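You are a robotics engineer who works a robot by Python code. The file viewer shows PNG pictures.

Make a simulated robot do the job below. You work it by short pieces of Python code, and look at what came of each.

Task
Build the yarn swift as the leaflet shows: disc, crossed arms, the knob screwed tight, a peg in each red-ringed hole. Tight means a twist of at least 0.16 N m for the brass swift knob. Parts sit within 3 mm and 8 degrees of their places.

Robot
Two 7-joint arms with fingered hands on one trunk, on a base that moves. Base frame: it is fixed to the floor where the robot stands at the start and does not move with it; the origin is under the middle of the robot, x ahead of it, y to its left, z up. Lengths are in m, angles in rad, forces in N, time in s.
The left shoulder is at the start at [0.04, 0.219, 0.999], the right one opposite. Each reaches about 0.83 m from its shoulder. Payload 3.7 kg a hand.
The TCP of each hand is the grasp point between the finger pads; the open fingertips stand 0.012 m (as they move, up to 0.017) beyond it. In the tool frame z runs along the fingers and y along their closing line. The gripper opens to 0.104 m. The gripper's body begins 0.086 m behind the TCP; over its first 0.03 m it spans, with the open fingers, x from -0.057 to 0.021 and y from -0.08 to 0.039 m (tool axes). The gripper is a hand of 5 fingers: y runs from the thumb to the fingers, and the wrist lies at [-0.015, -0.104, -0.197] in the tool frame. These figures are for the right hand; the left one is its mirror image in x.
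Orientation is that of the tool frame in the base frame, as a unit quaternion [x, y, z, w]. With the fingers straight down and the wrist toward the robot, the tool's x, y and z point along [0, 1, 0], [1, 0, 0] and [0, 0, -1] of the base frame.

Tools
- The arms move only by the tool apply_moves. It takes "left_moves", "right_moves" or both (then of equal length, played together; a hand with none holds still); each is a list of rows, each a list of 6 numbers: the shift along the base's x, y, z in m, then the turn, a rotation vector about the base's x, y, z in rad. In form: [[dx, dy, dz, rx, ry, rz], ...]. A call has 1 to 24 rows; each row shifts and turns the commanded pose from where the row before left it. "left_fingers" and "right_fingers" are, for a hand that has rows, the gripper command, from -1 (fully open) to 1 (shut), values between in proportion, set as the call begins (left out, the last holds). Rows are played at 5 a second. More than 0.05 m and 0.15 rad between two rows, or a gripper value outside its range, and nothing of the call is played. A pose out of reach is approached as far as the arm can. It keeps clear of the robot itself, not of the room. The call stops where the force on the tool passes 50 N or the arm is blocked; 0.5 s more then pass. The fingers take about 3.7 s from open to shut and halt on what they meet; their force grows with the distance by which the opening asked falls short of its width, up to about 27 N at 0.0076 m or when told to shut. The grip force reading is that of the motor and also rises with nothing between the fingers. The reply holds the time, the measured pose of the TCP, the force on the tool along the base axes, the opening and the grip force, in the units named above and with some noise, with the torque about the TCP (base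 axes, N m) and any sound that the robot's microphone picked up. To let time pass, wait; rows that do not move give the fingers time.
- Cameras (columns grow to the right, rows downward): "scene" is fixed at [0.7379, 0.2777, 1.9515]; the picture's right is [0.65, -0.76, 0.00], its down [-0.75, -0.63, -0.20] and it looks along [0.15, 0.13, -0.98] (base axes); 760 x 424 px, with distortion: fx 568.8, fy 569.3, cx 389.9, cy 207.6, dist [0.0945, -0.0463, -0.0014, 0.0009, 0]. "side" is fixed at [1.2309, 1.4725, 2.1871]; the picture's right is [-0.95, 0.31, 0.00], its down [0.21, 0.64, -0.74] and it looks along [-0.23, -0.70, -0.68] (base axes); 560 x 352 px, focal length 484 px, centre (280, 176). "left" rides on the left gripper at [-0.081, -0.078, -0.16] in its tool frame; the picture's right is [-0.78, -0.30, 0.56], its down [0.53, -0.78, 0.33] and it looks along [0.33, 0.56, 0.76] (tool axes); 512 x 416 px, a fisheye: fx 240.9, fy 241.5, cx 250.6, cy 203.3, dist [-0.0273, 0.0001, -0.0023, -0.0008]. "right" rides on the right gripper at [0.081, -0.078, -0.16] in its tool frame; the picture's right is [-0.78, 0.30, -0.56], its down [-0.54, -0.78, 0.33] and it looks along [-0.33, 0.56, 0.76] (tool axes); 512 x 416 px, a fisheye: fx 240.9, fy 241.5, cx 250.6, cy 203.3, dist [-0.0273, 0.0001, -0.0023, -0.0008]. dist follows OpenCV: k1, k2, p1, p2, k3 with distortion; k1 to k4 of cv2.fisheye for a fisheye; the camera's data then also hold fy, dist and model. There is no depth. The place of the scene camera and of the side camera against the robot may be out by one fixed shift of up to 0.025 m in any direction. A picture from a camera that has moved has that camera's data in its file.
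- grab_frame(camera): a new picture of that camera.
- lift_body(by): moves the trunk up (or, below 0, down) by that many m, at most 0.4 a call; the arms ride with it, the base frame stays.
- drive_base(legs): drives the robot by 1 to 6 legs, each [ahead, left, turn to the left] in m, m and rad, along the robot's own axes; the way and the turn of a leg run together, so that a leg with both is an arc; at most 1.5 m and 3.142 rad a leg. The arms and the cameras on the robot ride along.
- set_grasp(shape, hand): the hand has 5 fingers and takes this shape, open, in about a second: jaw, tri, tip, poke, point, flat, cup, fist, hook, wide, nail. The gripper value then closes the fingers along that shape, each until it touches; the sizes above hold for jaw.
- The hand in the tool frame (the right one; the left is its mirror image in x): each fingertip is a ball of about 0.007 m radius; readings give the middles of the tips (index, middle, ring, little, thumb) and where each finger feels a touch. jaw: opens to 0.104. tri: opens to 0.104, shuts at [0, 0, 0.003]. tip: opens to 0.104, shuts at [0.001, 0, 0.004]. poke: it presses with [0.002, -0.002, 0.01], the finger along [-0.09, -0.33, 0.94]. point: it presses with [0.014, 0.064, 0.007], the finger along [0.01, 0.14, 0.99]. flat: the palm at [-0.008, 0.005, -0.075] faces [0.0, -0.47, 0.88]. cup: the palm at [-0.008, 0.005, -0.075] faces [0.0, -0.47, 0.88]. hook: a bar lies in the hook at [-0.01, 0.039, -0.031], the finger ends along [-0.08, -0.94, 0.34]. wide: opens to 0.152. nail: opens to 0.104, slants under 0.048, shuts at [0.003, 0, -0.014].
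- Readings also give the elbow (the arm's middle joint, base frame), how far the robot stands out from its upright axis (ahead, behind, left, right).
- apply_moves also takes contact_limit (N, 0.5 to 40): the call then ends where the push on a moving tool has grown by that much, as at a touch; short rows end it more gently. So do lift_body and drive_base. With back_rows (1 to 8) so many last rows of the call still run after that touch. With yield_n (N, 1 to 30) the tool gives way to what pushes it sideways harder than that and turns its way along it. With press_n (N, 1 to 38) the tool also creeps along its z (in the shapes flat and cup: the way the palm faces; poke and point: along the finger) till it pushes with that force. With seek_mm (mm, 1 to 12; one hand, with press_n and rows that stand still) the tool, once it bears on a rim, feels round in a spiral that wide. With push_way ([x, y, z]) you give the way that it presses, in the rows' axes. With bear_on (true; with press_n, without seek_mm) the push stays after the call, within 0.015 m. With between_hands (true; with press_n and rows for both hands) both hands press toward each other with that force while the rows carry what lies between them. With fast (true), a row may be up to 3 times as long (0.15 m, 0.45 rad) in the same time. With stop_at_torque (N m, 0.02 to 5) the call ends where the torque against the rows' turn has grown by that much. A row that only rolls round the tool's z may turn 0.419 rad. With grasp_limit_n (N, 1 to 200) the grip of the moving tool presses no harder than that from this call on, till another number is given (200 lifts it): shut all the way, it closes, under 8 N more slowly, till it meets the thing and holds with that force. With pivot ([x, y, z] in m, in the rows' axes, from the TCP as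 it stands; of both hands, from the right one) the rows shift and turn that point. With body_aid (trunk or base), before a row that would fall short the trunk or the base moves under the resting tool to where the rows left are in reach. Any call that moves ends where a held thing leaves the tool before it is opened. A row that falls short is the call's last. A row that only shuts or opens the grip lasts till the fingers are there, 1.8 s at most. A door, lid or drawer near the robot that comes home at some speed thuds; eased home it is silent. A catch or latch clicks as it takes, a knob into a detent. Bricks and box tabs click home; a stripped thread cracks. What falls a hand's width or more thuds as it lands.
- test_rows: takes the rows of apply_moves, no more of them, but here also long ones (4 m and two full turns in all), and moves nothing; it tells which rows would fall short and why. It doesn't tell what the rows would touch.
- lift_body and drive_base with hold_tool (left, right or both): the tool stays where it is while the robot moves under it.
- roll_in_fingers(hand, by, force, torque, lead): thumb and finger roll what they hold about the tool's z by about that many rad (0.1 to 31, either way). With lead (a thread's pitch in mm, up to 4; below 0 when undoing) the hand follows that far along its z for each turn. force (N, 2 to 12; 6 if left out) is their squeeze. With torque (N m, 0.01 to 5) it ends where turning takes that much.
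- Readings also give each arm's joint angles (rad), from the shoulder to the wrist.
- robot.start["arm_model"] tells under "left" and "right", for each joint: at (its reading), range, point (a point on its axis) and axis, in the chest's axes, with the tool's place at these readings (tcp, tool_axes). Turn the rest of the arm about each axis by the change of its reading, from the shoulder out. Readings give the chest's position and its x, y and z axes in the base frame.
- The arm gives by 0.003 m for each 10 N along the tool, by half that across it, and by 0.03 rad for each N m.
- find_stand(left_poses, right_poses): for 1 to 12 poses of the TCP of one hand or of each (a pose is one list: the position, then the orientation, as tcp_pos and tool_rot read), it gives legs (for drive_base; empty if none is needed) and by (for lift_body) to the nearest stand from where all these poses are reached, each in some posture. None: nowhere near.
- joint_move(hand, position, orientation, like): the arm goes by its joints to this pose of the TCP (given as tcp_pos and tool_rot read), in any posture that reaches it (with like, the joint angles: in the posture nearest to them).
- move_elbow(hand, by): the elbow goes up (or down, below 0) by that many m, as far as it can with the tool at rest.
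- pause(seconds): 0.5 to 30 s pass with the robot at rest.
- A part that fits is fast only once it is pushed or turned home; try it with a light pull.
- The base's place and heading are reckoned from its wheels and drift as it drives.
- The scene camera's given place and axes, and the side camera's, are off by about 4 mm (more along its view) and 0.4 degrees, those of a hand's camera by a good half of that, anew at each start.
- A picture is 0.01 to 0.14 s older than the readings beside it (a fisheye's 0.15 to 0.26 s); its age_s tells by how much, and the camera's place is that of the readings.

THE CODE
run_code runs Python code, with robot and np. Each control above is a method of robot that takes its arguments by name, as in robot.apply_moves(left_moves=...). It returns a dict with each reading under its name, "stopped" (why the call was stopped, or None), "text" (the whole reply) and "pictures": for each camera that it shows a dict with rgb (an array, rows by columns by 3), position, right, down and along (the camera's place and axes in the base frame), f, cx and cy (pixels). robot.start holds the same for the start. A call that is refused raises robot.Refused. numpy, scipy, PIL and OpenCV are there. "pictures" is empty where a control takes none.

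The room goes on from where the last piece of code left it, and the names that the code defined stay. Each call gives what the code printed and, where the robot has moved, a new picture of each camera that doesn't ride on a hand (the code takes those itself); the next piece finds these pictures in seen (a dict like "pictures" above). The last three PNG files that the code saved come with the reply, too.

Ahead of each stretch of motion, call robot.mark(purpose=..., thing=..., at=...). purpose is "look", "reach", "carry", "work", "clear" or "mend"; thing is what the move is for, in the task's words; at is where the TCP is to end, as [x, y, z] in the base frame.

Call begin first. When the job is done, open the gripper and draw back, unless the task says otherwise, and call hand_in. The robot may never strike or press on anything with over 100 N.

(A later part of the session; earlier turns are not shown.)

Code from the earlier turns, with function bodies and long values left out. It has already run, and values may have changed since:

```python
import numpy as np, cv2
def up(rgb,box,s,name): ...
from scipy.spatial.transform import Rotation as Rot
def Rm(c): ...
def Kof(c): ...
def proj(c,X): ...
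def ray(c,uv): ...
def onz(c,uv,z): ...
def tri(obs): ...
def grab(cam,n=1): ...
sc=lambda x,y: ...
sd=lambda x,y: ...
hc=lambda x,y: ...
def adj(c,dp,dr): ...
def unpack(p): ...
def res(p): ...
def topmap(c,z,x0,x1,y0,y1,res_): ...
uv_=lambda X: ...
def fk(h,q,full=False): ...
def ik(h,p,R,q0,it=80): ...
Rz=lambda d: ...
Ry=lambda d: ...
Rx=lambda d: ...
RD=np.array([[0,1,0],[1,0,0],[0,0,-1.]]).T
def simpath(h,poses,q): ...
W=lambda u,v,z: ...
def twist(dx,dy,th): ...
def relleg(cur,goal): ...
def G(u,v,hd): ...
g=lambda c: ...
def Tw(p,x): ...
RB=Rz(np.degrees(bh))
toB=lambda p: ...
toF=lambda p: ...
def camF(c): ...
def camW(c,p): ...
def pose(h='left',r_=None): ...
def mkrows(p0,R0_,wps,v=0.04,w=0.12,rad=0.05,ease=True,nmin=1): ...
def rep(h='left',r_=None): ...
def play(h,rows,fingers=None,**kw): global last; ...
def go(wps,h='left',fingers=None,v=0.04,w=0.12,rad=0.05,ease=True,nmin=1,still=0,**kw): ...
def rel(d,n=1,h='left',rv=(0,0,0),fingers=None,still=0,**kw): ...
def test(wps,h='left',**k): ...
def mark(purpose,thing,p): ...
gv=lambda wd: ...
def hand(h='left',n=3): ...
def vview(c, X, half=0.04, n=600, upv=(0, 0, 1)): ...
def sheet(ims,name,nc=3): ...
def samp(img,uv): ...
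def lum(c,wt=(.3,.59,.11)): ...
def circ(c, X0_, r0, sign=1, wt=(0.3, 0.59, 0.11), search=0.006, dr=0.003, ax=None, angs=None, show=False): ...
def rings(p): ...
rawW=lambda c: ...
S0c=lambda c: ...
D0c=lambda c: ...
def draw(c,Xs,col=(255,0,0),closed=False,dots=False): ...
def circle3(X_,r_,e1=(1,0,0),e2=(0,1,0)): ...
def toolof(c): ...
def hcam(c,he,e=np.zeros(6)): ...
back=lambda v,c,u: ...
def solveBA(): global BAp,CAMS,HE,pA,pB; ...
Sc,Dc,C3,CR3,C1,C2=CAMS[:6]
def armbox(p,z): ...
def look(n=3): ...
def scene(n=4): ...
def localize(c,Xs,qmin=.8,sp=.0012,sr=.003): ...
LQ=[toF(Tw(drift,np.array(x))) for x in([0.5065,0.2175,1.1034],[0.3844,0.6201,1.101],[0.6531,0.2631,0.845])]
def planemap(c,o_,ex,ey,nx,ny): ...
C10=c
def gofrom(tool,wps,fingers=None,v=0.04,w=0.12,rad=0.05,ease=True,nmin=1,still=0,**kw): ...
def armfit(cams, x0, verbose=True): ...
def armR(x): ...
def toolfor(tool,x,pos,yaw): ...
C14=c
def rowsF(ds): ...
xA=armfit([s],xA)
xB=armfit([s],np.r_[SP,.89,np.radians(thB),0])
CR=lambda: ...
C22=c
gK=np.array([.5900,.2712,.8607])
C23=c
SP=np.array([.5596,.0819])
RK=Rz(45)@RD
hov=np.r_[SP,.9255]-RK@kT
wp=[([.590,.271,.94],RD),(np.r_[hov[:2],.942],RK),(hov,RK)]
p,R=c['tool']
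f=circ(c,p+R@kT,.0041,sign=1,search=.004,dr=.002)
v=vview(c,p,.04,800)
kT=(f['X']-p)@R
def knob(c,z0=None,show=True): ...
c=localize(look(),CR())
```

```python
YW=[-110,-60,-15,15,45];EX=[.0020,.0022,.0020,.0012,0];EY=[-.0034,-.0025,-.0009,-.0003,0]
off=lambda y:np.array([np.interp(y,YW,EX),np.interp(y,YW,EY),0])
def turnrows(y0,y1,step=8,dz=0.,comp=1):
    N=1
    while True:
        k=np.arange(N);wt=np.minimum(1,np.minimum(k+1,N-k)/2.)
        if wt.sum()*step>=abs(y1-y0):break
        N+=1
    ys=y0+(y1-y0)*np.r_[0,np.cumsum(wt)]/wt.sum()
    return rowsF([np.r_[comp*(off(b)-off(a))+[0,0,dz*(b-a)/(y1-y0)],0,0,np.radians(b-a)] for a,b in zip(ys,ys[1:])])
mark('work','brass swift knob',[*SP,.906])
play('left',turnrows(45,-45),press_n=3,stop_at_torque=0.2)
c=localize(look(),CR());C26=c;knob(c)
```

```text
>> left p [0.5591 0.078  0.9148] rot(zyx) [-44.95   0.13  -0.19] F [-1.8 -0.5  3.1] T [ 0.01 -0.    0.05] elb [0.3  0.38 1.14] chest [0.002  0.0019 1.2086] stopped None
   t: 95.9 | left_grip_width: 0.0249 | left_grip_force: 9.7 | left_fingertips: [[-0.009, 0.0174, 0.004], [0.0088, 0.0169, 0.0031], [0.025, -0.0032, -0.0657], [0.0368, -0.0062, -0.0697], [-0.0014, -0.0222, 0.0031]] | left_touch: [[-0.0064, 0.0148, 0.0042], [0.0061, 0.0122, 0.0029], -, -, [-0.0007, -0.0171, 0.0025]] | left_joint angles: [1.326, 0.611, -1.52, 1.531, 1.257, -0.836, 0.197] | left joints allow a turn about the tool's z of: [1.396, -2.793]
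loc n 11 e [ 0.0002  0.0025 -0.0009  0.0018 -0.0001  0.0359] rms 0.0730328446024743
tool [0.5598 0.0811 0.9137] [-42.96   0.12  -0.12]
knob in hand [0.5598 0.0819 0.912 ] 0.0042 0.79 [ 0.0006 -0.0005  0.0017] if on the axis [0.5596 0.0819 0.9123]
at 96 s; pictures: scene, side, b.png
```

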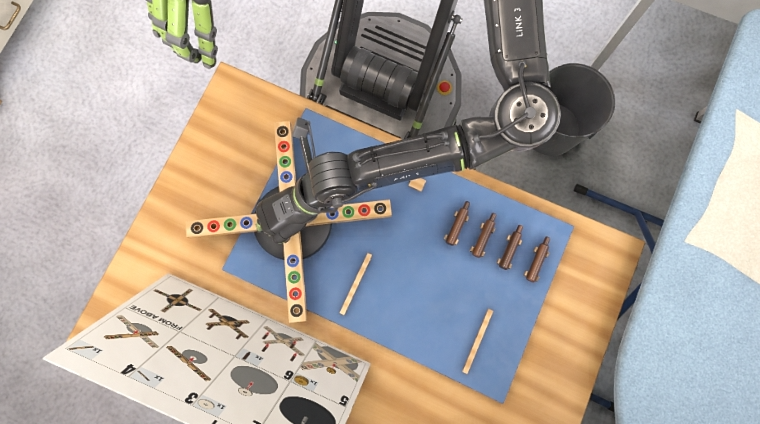

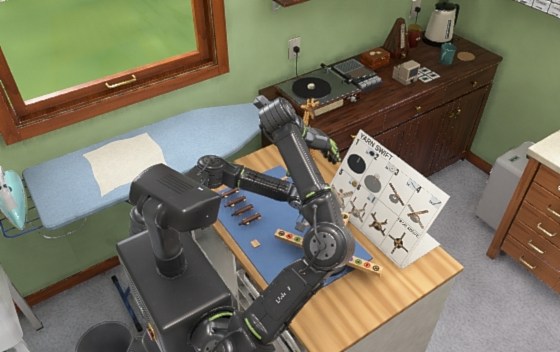

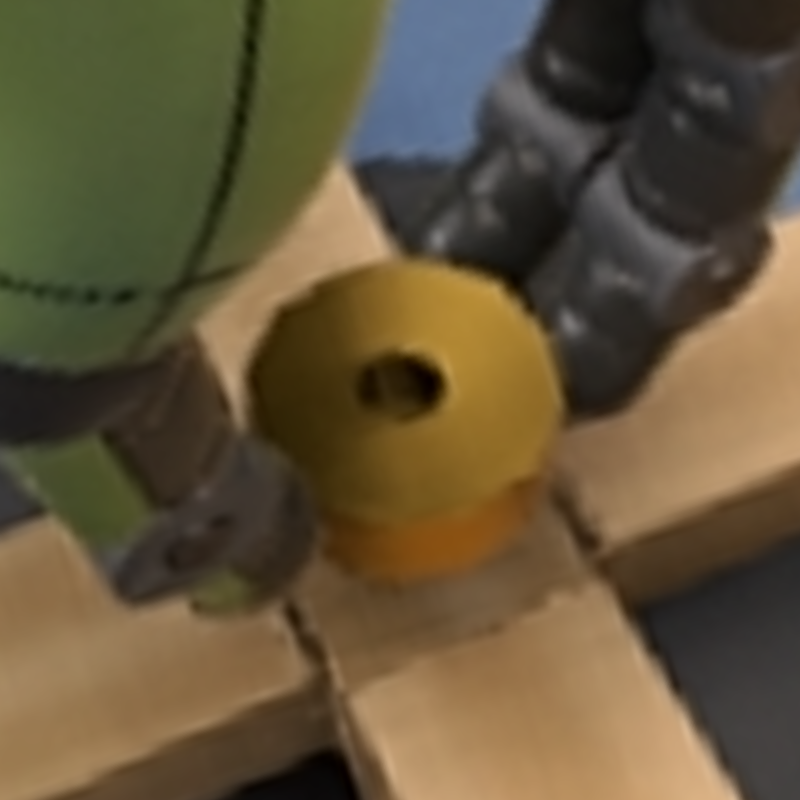

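```python
def cross():
    global xA,xB
    s=scene();xA=armfit([s],xA);xB=armfit([s],xB);return s
cross()
play('left',turnrows(-45,-105),press_n=3,stop_at_torque=0.2)
cross();c=localize(look(),CR());C27=c;knob(c)
```

```text
arm [0.5591 0.0819 0.8906] [30.5178  0.1069] [(0, 0), (0, 1), (0, 2), (0, 3), (0, 5), (0, 6), (0, 7)] rms 0.017101038115618746
arm [0.5592 0.0819 0.8898] [-59.3674  -0.2913] [(0, 0), (0, 1), (0, 2), (0, 3), (0, 4), (0, 5), (0, 6), (0, 7)] rms 0.026458291380089264
>> left p [0.5607 0.0784 0.9152] rot(zyx) [-105.15   -0.33   -0.25] F [-3.1  1.7  3.1] T [0.01 0.05 0.05] elb [0.34 0.3  1.13] chest [0.0022 0.0016 1.2086] stopped None
   t: 98.1 | left_grip_width: 0.0236 | left_grip_force: 9.9 | left_fingertips: [[-0.009, 0.0174, 0.004], [0.0081, 0.0169, 0.0032], [0.025, -0.0032, -0.0657], [0.0368, -0.0062, -0.0697], [-0.0002, -0.0204, 0.0019]] | left_touch: [[-0.0069, 0.0134, 0.0034], [0.0058, 0.0133, 0.004], -, -, [-0.0016, -0.0163, 0.0036]] | left_joint angles: [1.293, 0.332, -1.311, 0.876, 1.901, -1.384, -1.388] | left joints allow a turn about the tool's z of: [0.349, -3.84]
arm [0.5592 0.082  0.8906] [30.4658  0.0661] [(0, 0), (0, 1), (0, 2)] rms 0.013407389897757088
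arm [0.5592 0.082  0.8902] [-59.3512  -0.1802] [(0, 0), (0, 1), (0, 2), (0, 3), (0, 5), (0, 6), (0, 7)] rms 0.028770776386605218
loc n 12 e [-0.0007  0.0033 -0.0014  0.0006 -0.0019  0.0343] rms 0.047448214208116485
tool [0.5595 0.0819 0.9133] [-103.16   -0.25   -0.12]
knob in hand [0.5597 0.0816 0.9116] 0.0041 0.65 [0.0003 0.0003 0.0017] if on the axis [0.5595 0.0818 0.9121]
at 98 s; pictures: scene, side, b.png
```

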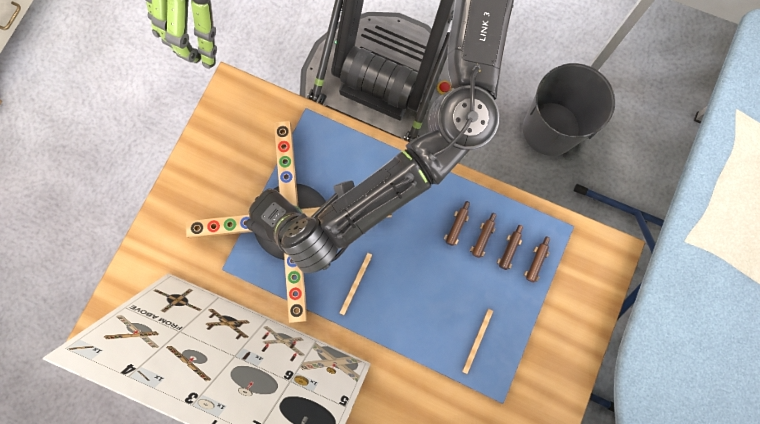

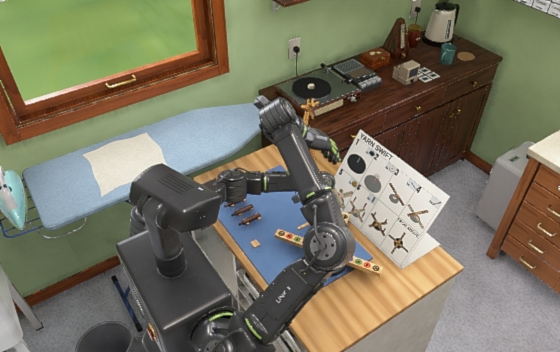

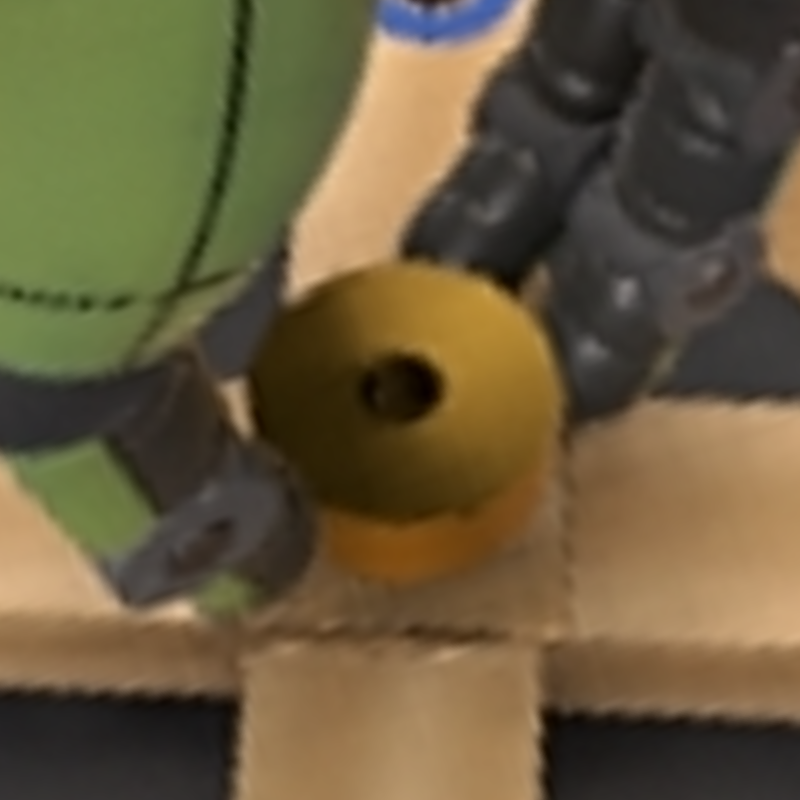

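```python
rel([0,0,0],1,fingers=gv(0.05))
play('left',turnrows(-105,-20,step=8,dz=-0.001))
last=robot.set_grasp(shape='tip',hand='left');rep()
c=localize(look(),CR());C28=c;kT=np.array([0,0,.001]);knob(c)
```

```text
>> left p [0.5602 0.0784 0.9134] rot(zyx) [-105.04   -0.1    -0.24] F [0.1 0.5 0.8] T [ 0.01 -0.01 -0.01] elb [0.34 0.31 1.13] chest [0.0027 0.0023 1.212 ] stopped None
   t: 99.6 | left_mean force: [0.62, 0.06, 0.59] | left_grip_width: 0.05 | left_grip_force: 0.0 | left_fingertips: [[-0.0091, 0.0329, 0.0037], [0.0085, 0.0319, 0.0043], [0.0251, -0.0066, -0.0562], [0.0364, -0.0081, -0.0637], [0.0007, -0.0327, 0.0029]] | left_joint angles: [1.293, 0.332, -1.311, 0.878, 1.899, -1.381, -1.386] | left joints allow a turn about the tool's z of: [0.349, -3.84]
>> left p [0.5616 0.0808 0.9129] rot(zyx) [-19.58   0.    -0.16] F [0.1 0.9 0.1] T [0.02 0.01 0.01] elb [0.31 0.37 1.13] chest [0.0021 0.0024 1.2096] stopped None
   t: 102.4 | left_grip_width: 0.05 | left_grip_force: 0.1 | left_fingertips: [[-0.0091, 0.0329, 0.0037], [0.0085, 0.0319, 0.0043], [0.025, -0.007, -0.0549], [0.0363, -0.0076, -0.0621], [0.0007, -0.0327, 0.0029]] | left_joint angles: [1.29, 0.576, -1.494, 1.642, 0.85, -1.049, 0.869] | left joints allow a turn about the tool's z of: [1.92, -2.269]
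>> left p [0.5611 0.0805 0.9131] rot(zyx) [-19.75   0.     0.  ] F [ 0.5  0.5 -0.7] T [-0.   -0.03  0.  ] elb [0.31 0.37 1.13] chest [0.0019 0.0025 1.2096] stopped None
   t: 103.3 | left_grip_width: 0.0987 | left_grip_force: 0.0 | left_fingertips: [[-0.0004, 0.0584, 0.0035], [0.0096, -0.0041, -0.0427], [0.025, -0.007, -0.0549], [0.0363, -0.0076, -0.0621], [0.0002, -0.0592, 0.0016]] | left_joint angles: [1.29, 0.576, -1.494, 1.642, 0.85, -1.049, 0.867]
loc n 11 e [ 0.0007  0.0004 -0.0011  0.0034 -0.0007  0.0002] rms 0.07805169617661342
tool [0.5617 0.0809 0.9117] [-19.82   0.     0.19]
knob in hand [0.5605 0.0821 0.9107] 0.0043 0.83 [ 0.0007 -0.0015  0.001 ] if on the axis [0.5597 0.0817 0.912 ]
at 103 s; pictures: scene, side, b.png
```

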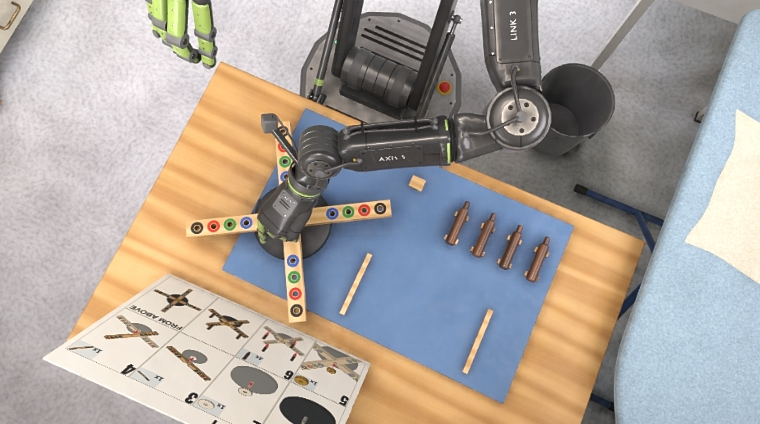

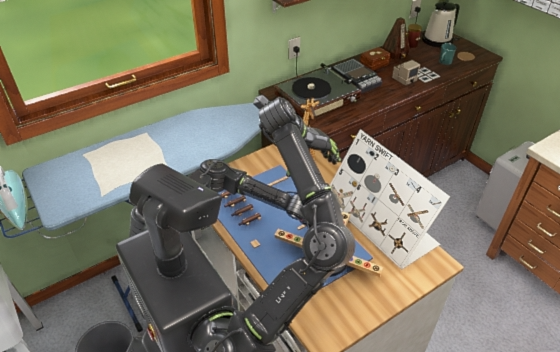

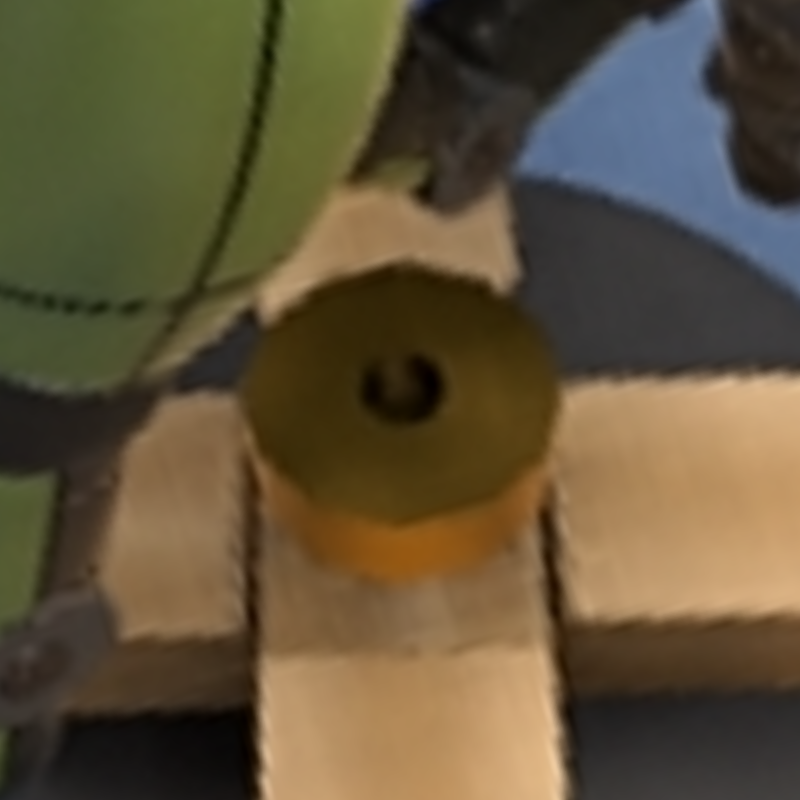

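```python
rel([-.0015,.0008,0],2,fingers=gv(0.04),still=8)
last=robot.roll_in_fingers(hand='left',by=6.28,force=7,torque=0.12,lead=1.25);rep()
cross();c=localize(look(),CR());C29=c;knob(c)
```

```text
>> left p [0.5593 0.0805 0.9122] rot(zyx) [-19.75   0.     0.  ] F [-0.3 -0.2  0. ] T [-0.01  0.01 -0.01] elb [0.31 0.38 1.13] chest [0.002  0.0024 1.2096] stopped None
   t: 106.5 | left_mean force: [0.17, -0.05, -0.15] | left_grip_width: 0.0404 | left_grip_force: 0.0 | left_fingertips: [[0.0005, 0.0266, 0.0041], [0.0093, -0.0038, -0.0467], [0.0253, -0.0083, -0.0546], [0.0363, -0.0076, -0.0621], [0.0002, -0.028, 0.0033]] | left_joint angles: [1.288, 0.579, -1.494, 1.648, 0.85, -1.049, 0.869] | left joints allow a turn about the tool's z of: [1.92, -2.269]
>> left p [0.5601 0.0806 0.9122] rot(zyx) [-19.75   0.     0.  ] F [-0.2 -0.9  0.3] T [-0.03 -0.01 -0.06] elb [0.31 0.38 1.13] chest [0.002  0.0024 1.2096] stopped None
   t: 131.5 | left_mean force: [-0.11, -0.4, 0.17] | left_grip_width: 0.0364 | left_grip_force: 0.1 | left_fingertips: [[0.0001, 0.0244, 0.0047], [0.0087, -0.0039, -0.0505], [0.025, -0.0073, -0.059], [0.0363, -0.0064, -0.065], [0.0004, -0.027, 0.0031]] | left_joint angles: [1.286, 0.579, -1.494, 1.648, 0.848, -1.049, 0.869] | fingers rolled: 6.283 | strokes: 11
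arm [0.5591 0.0819 0.8906] [30.5074  0.0838] [(0, 0), (0, 1), (0, 2), (0, 3), (0, 4), (0, 5), (0, 6), (0, 7)] rms 0.01726489190342383
arm [0.5593 0.082  0.8904] [-59.338   -0.0933] [(0, 2), (0, 4), (0, 5), (0, 6), (0, 7)] rms 0.021844529856427198
loc n 11 e [ 0.0002  0.0012 -0.0005  0.0025 -0.001   0.0009] rms 0.07567498973023744
tool [0.5597 0.082  0.9107] [-19.75  -0.     0.2 ]
knob in hand [0.5601 0.082  0.9097] 0.0042 1.0 [0.0001 0.0004 0.001 ] if on the axis [0.5597 0.0818 0.9103]
at 131 s; pictures: scene, side, b.png
```

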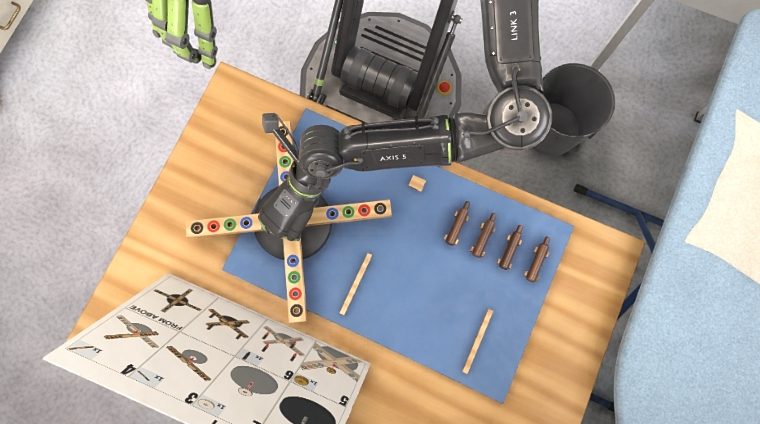

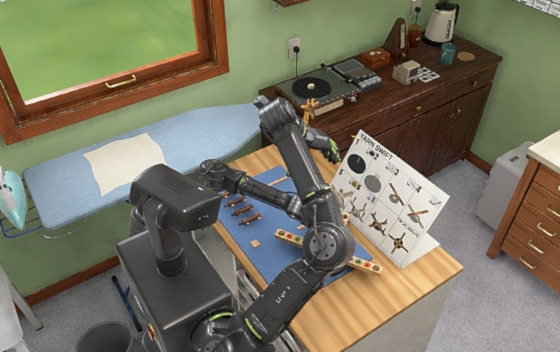

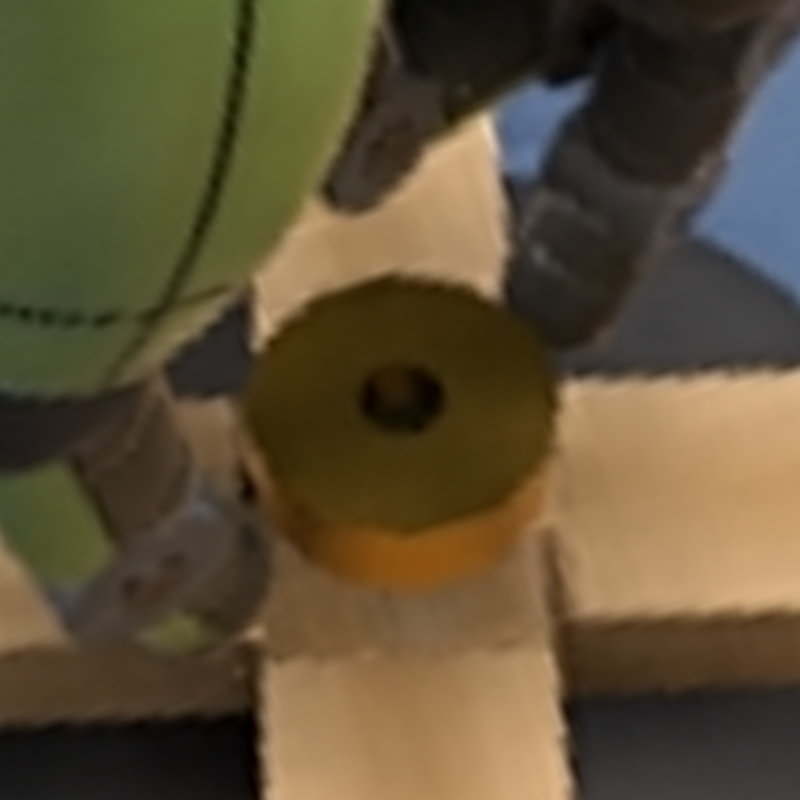

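```python
last=robot.roll_in_fingers(hand='left',by=17,force=7,torque=0.12,lead=1.5);rep()
cross();c=localize(look(),CR());C30=c;knob(c)
```

```text
>> left p [0.5599 0.0824 0.9126] rot(zyx) [-53.03  -0.06   0.1 ] F [0.5 0.1 0.4] T [-0.03  0.   -0.02] elb [0.3  0.38 1.14] chest [0.0021 0.0026 1.2096] stopped the twist at the wrist rose to the torque asked for
   t: 191.1 | left_mean force: [-0.97, -0.21, 0.56] | left_grip_width: 0.0362 | left_grip_force: 0.1 | left_fingertips: [[0.0, 0.0257, 0.0042], [0.0089, -0.0036, -0.0486], [0.0248, -0.007, -0.0578], [0.0369, -0.0075, -0.066], [0.0006, -0.0267, 0.003]] | left_joint angles: [1.292, 0.607, -1.461, 1.477, 1.389, -0.853, -0.075] | fingers rolled: 13.631 | strokes: 24 | stopped: the twist at the wrist rose to the torque asked for
arm [0.5591 0.0818 0.8906] [30.4476  0.2479] [(0, 0), (0, 1), (0, 2), (0, 3), (0, 6), (0, 7)] rms 0.09012854786668674
arm [0.5593 0.0821 0.8902] [-59.4548  -0.1939] [(0, 0), (0, 1), (0, 2), (0, 3), (0, 4), (0, 5), (0, 6), (0, 7)] rms 0.02894895293314869
loc n 11 e [ 0.      0.0014 -0.0015 -0.0005 -0.0024 -0.0007] rms 0.04900229229320335
tool [0.5596 0.0845 0.911 ] [-53.09  -0.14   0.16]
knob in hand [0.5579 0.0819 0.91  ] 0.0043 1.0 [-0.0029  0.0011  0.001 ] if on the axis [0.5596 0.0816 0.9075]
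at 191 s; pictures: scene, side, b.png
```

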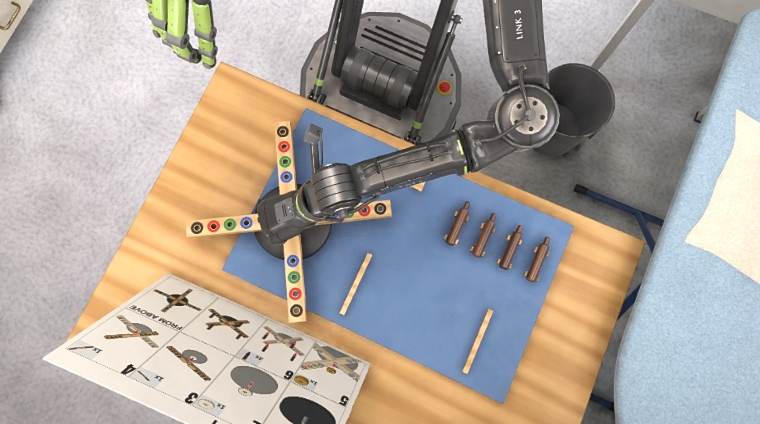

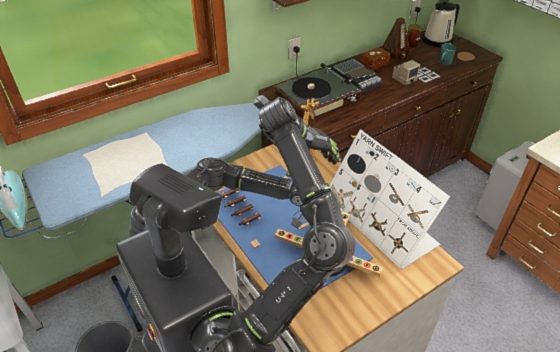

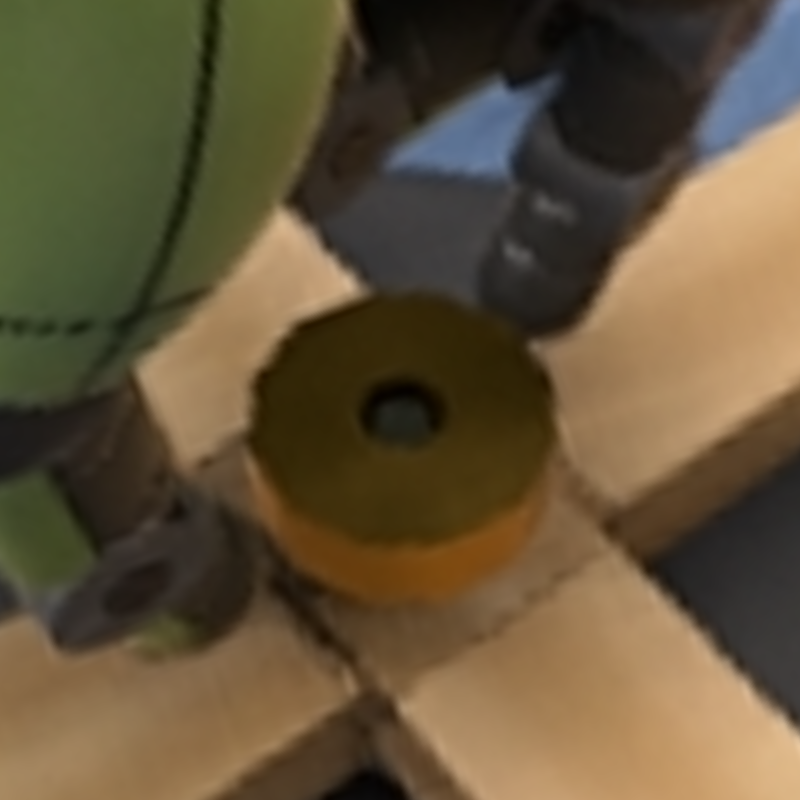

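```python
ex=LQ[1]-LQ[0];ey=LQ[2]-LQ[0]
sheet([planemap(cc,LQ[0]+ey*.55+ex*0.0,ex*.75,ey*.45,1500,640) for cc in(C22,C14)],'a.png',1)
v=vview(C22,[*SP,.897],.02,700)
for z,r_ in[(.9065,.003),(.8905,.005),(.8955,.004)]:draw(v,circle3([*SP,z],r_))
v2=vview(C10,[*SP,.897],.02,700)
for z,r_ in[(.9065,.003),(.8905,.005),(.8955,.004)]:draw(v2,circle3([*SP,z],r_))
v3=vview(C2,[*SP,.897],.02,700)
for z,r_ in[(.9065,.003),(.8905,.005),(.8955,.004)]:draw(v3,circle3([*SP,z],r_))
v4=vview(C30,[*SP,.9],.025,700)
for z,r_ in[(.9075,.0158),(.8955,.0158)]:draw(v4,circle3([*SP,z],r_))
sheet([v,v2,v3,v4],'b.png',2)
```

```text
at 191 s; pictures: a.png, b.png
```

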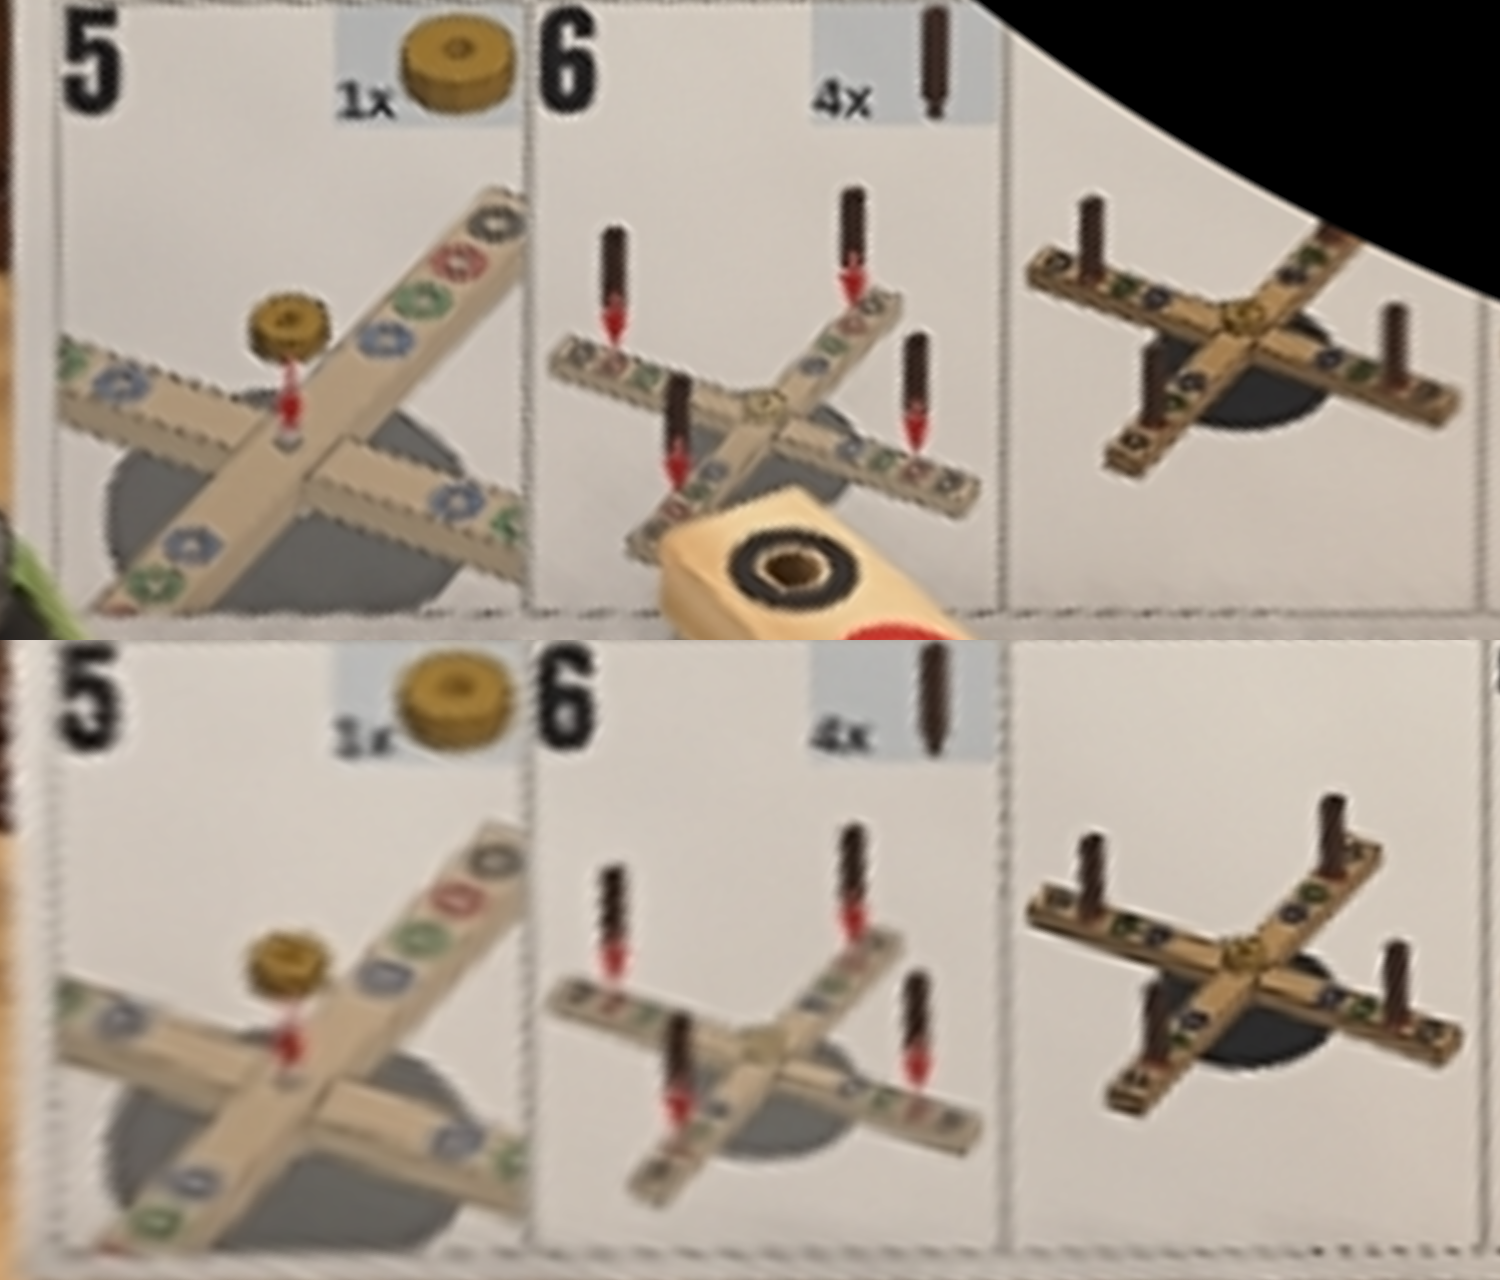

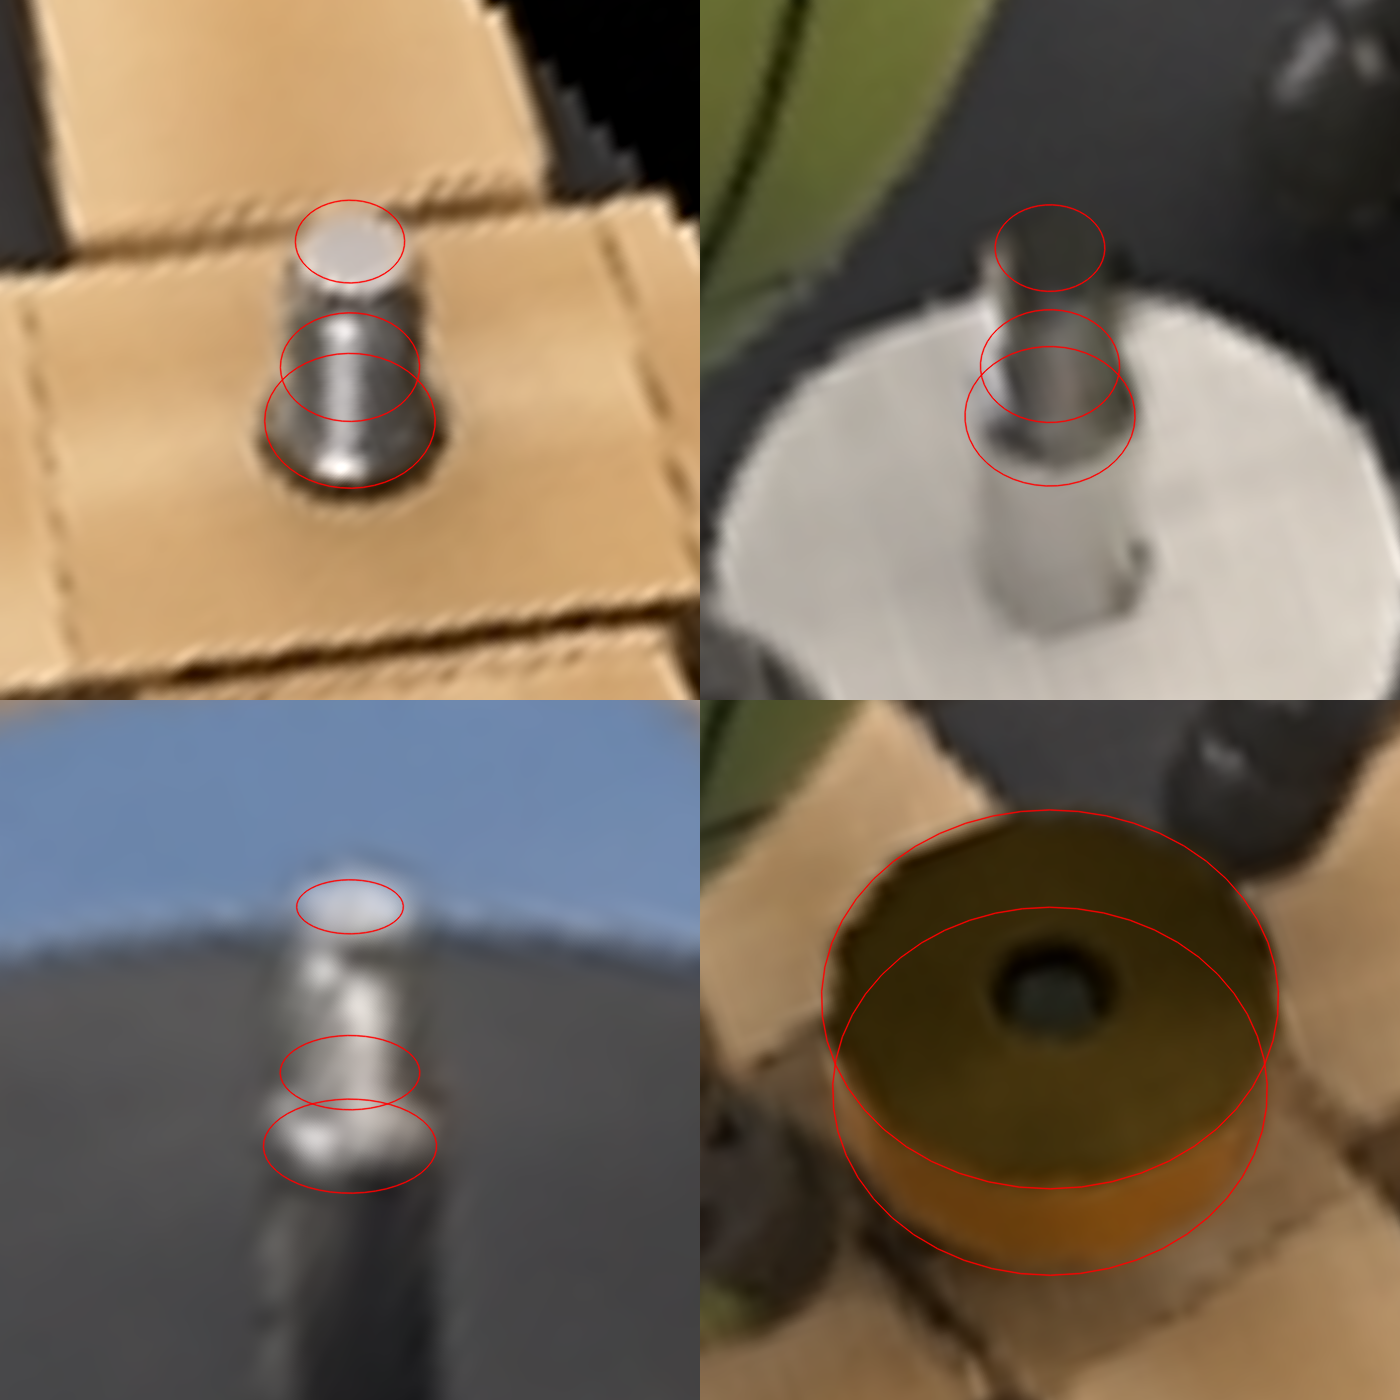

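```python
mark('work','brass swift knob',[*SP,.9055])
last=robot.set_grasp(shape='tri',hand='left')
def ktool(y,z):
    R=Rz(y)@RD;return np.r_[SP,z]-R@np.array([0.0005,-0.0005,0]),R
eY=lambda y:np.array([np.interp(y,[-105,-55,-20,0,45],[-.0007,-.0002,.0004,.0008,.0024]),np.interp(y,[-105,-55,-20,0,45],[.0033,.0019,.0007,.0005,.0002]),0])
p1,R1_=ktool(0,.9057)
gofrom(C30['tool'],[(p1-(eY(0)-eY(-53)),R1_)],w=.12,fingers=gv(0.042),nmin=11)
c=localize(look(),CR());C31=c;kT=np.array([0,0,-.0015]);knob(c)
```

```text
>> left p [0.559  0.0808 0.9073] rot(zyx) [-0.09  0.38 -0.26] F [-0.2 -0.5 -0.4] T [ 0.01  0.02 -0.03] elb [0.31 0.35 1.12] chest [0.0021 0.0024 1.2095] stopped None
   t: 194.7 | left_grip_width: 0.0426 | left_grip_force: 0.1 | left_fingertips: [[-0.0089, 0.0277, 0.0043], [0.0086, 0.0276, 0.004], [0.0255, -0.007, -0.0552], [0.0362, -0.0078, -0.062], [0.0006, -0.0292, 0.0029]] | left_joint angles: [1.246, 0.501, -1.463, 1.651, 0.682, -1.293, 1.236] | left joints allow a turn about the tool's z of: [2.269, -1.92]
loc n 12 e [ 0.0012  0.0024 -0.001   0.0029 -0.0038  0.0007] rms 0.11599086479908272
tool [0.5603 0.0824 0.906 ] [-0.11  0.08 -0.03]
knob in hand [0.5595 0.0815 0.9075] 0.0044 0.75 [-0.0009 -0.0008 -0.0015] if on the axis [0.5597 0.0818 0.907 ]
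at 195 s; pictures: scene, side, b.png
```

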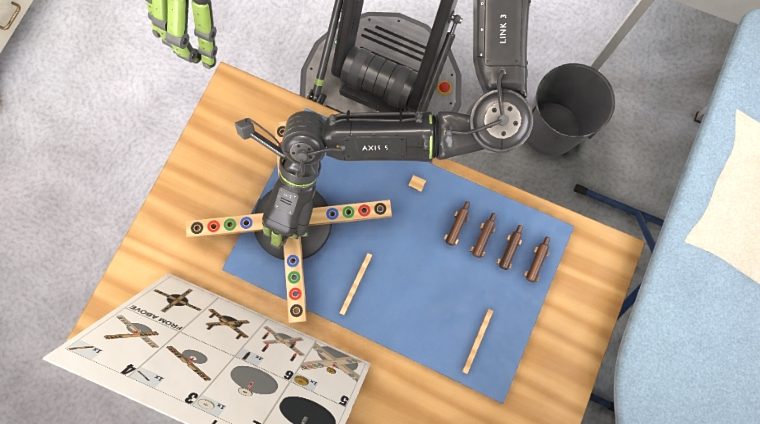

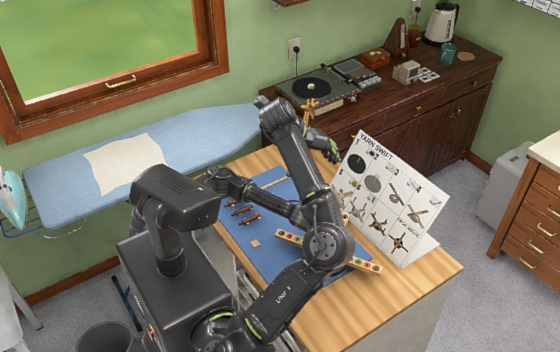

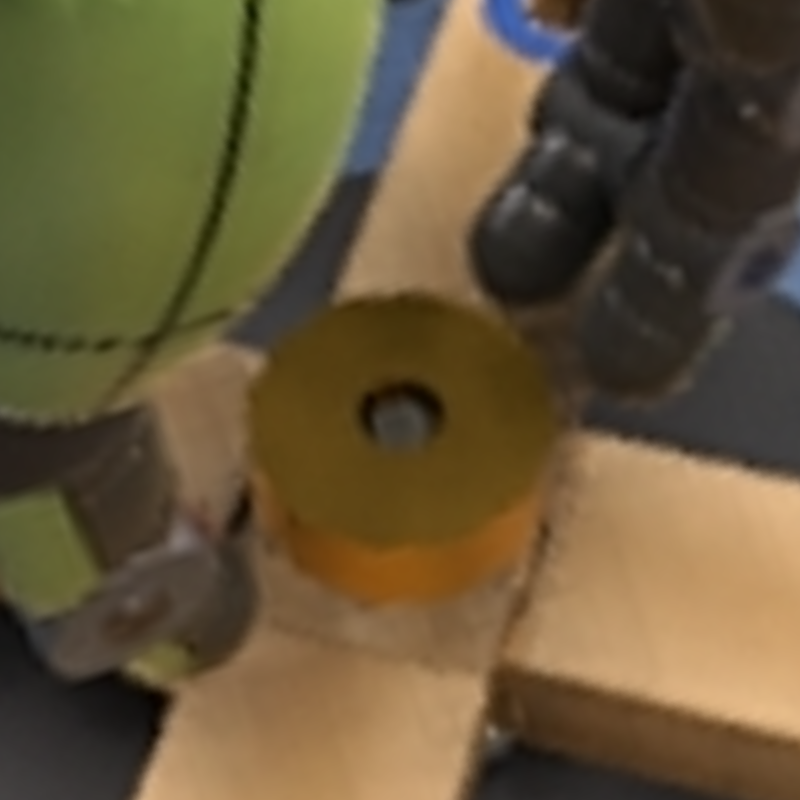

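```python
rel([-.0002,-.0006,0],1,fingers=1,grasp_limit_n=22,still=6)
play('left',turnrows(0,-60,step=3),press_n=4,stop_at_torque=0.22)
cross();c=localize(look(),CR());C32=c;knob(c)
```

```text
>> left p [0.5588 0.0799 0.9051] rot(zyx) [-0.25  0.28 -0.19] F [ 0.3 -0.4  0.1] T [ 0.   -0.02 -0.07] elb [0.31 0.35 1.12] chest [0.002  0.0021 1.2095] stopped None
   t: 197.2 | left_mean force: [-0.17, 0.73, -0.09] | left_grip_width: 0.022 | left_grip_force: 21.2 | left_fingertips: [[-0.0089, 0.0182, 0.0042], [0.0096, 0.0168, 0.0024], [0.0247, -0.0047, -0.065], [0.0367, -0.0064, -0.0696], [0.0, -0.02, 0.0032]] | left_touch: [[-0.0068, 0.0148, 0.0042], [0.0069, 0.0133, 0.003], -, -, [-0.0002, -0.0163, 0.0029]] | left_joint angles: [1.244, 0.501, -1.463, 1.655, 0.681, -1.293, 1.236] | left joints allow a turn about the tool's z of: [2.269, -1.92]
>> left p [0.5602 0.0814 0.9061] rot(zyx) [-19.1    0.16   0.  ] F [-2.4  1.8  0.8] T [0.02 0.03 0.26] elb [0.31 0.37 1.13] chest [0.0001 0.0014 1.2104] stopped stopped in row 8 (left hand): the torque grew by the amount asked; the commanded pose is now the measured one
   t: 199.5 | left_grip_width: 0.0212 | left_grip_force: 22.0 | left_fingertips: [[-0.0083, 0.0184, 0.0044], [0.0088, 0.0151, 0.0032], [0.0252, -0.0036, -0.0661], [0.0372, -0.0048, -0.0697], [-0.0047, -0.021, 0.0035]] | left_touch: [[-0.0058, 0.0142, 0.0042], [0.0064, 0.0125, 0.0036], -, -, [-0.0046, -0.0156, 0.0026]] | left_joint angles: [1.253, 0.572, -1.464, 1.635, 0.824, -1.063, 0.864] | left joints allow a turn about the tool's z of: [1.92, -2.269] | stopped in row 8 (left hand): the torque grew by the amount asked; the commanded pose is now the measured one
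arm [0.5595 0.0818 0.8907] [30.1772  0.1912] [(0, 0), (0, 1), (0, 2), (0, 3), (0, 4), (0, 5), (0, 6), (0, 7)] rms 0.025052571296364026
arm [0.5596 0.0819 0.8901] [-59.591   -0.0795] [(0, 2), (0, 4), (0, 5), (0, 6), (0, 7)] rms 0.03150503091533566
loc n 11 e [-0.      0.     -0.0011  0.0042 -0.0026 -0.0003] rms 0.09492227081341789
tool [0.5605 0.0823 0.9052] [-19.15   0.09   0.29]
knob in hand [0.5609 0.0815 0.9067] 0.004 0.58 [-0.0006  0.0006 -0.0015] if on the axis [0.5601 0.081  0.9081]
at 199 s; pictures: scene, side, b.png
```

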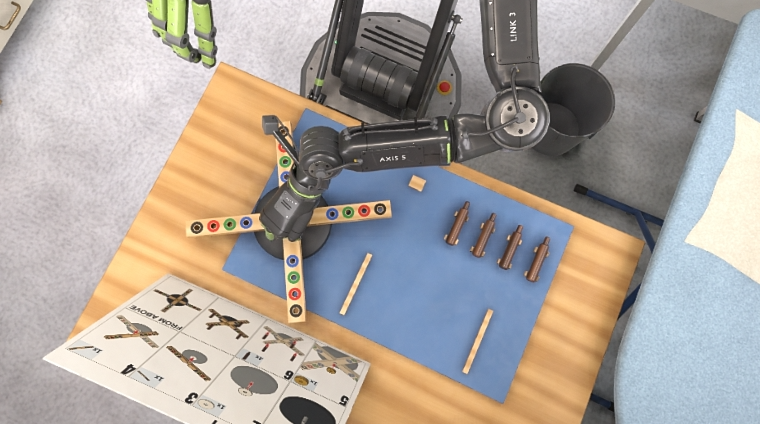

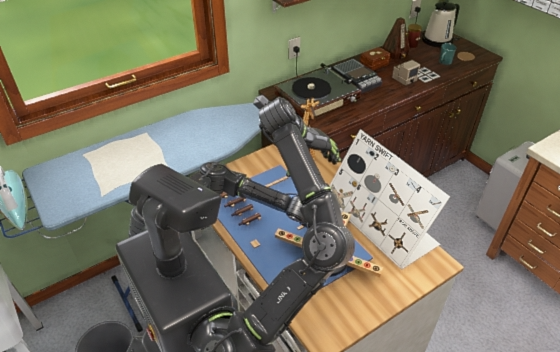

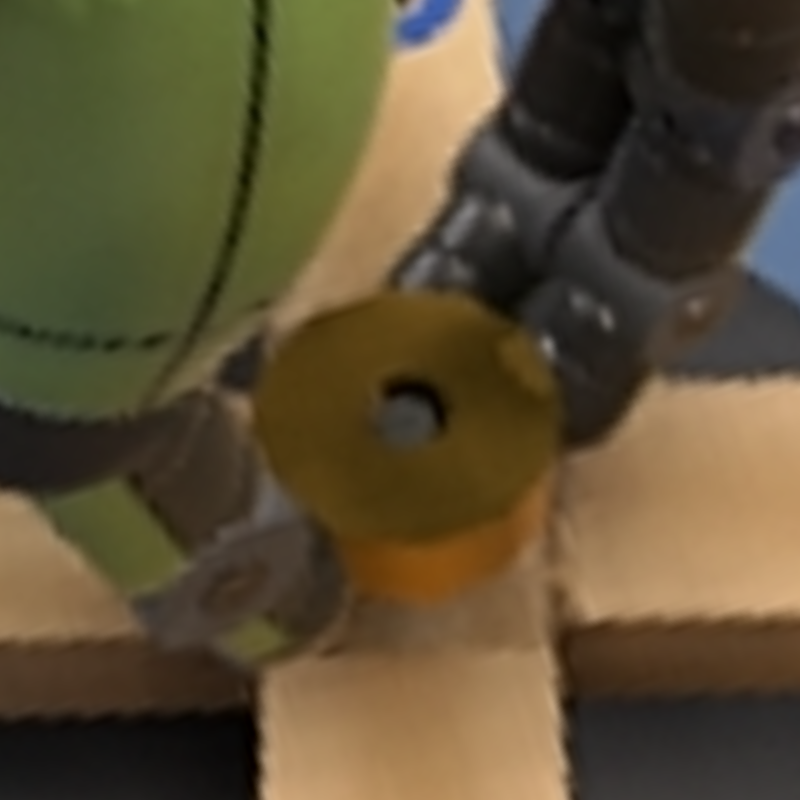

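```python
for i in range(3):
    last=robot.pause(seconds=0.5);print(np.array(last['left_wrist_torque'])@RB,last['left_fingertips'][4],last['left_touch'])
rep()
c=localize(look(),CR());C33=c;knob(c,show=False)
sheet([topmap(cc,.9072,SP[0]-.022,SP[0]+.022,SP[1]-.022,SP[1]+.022,.00008)[:540,:540] for cc in(C30,C31,C33)],'a.png')
```

```text
[0.0037 0.0093 0.25  ] [-0.0027, -0.0208, 0.003] [[-0.007, 0.014, 0.0042], [0.0061, 0.0123, 0.0026], None, None, [-0.0023, -0.0166, 0.0034]]
[-0.0409  0.0055  0.27  ] [0.0001, -0.0209, 0.0036] [[-0.0074, 0.0141, 0.0038], [0.0057, 0.0123, 0.0026], None, None, [-0.0005, -0.0171, 0.0024]]
[-0.0686 -0.0373  0.27  ] [0.0001, -0.0209, 0.0036] [[-0.0075, 0.014, 0.0031], [0.0067, 0.012, 0.0027], None, None, [0.0001, -0.0171, 0.0025]]
>> left p [0.5601 0.0811 0.906 ] rot(zyx) [-18.94   0.     0.  ] F [-3.   1.   1.3] T [-0.07 -0.04  0.27] elb [0.31 0.37 1.13] chest [0.     0.0014 1.2105] stopped None
   t: 201.0 | left_mean force: [2.96, 0.26, 1.36] | left_grip_width: 0.0207 | left_grip_force: 22.0 | left_fingertips: [[-0.0092, 0.0178, 0.0041], [0.0088, 0.0151, 0.0032], [0.0252, -0.0036, -0.0661], [0.0372, -0.0048, -0.0697], [0.0001, -0.0209, 0.0036]] | left_touch: [[-0.0075, 0.014, 0.0031], [0.0067, 0.012, 0.0027], -, -, [0.0001, -0.0171, 0.0025]] | left_joint angles: [1.251, 0.571, -1.464, 1.637, 0.82, -1.063, 0.867]
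loc n 11 e [-0.      0.0001 -0.001   0.0047 -0.003   0.0013] rms 0.09262575076310973
tool [0.5604 0.0821 0.9052] [-18.95  -0.05   0.33]
knob in hand [0.5605 0.0817 0.9067] 0.0044 0.69 [-0.0003  0.0003 -0.0015] if on the axis [0.5599 0.0814 0.9077]
at 201 s; pictures: scene, side, a.png
```

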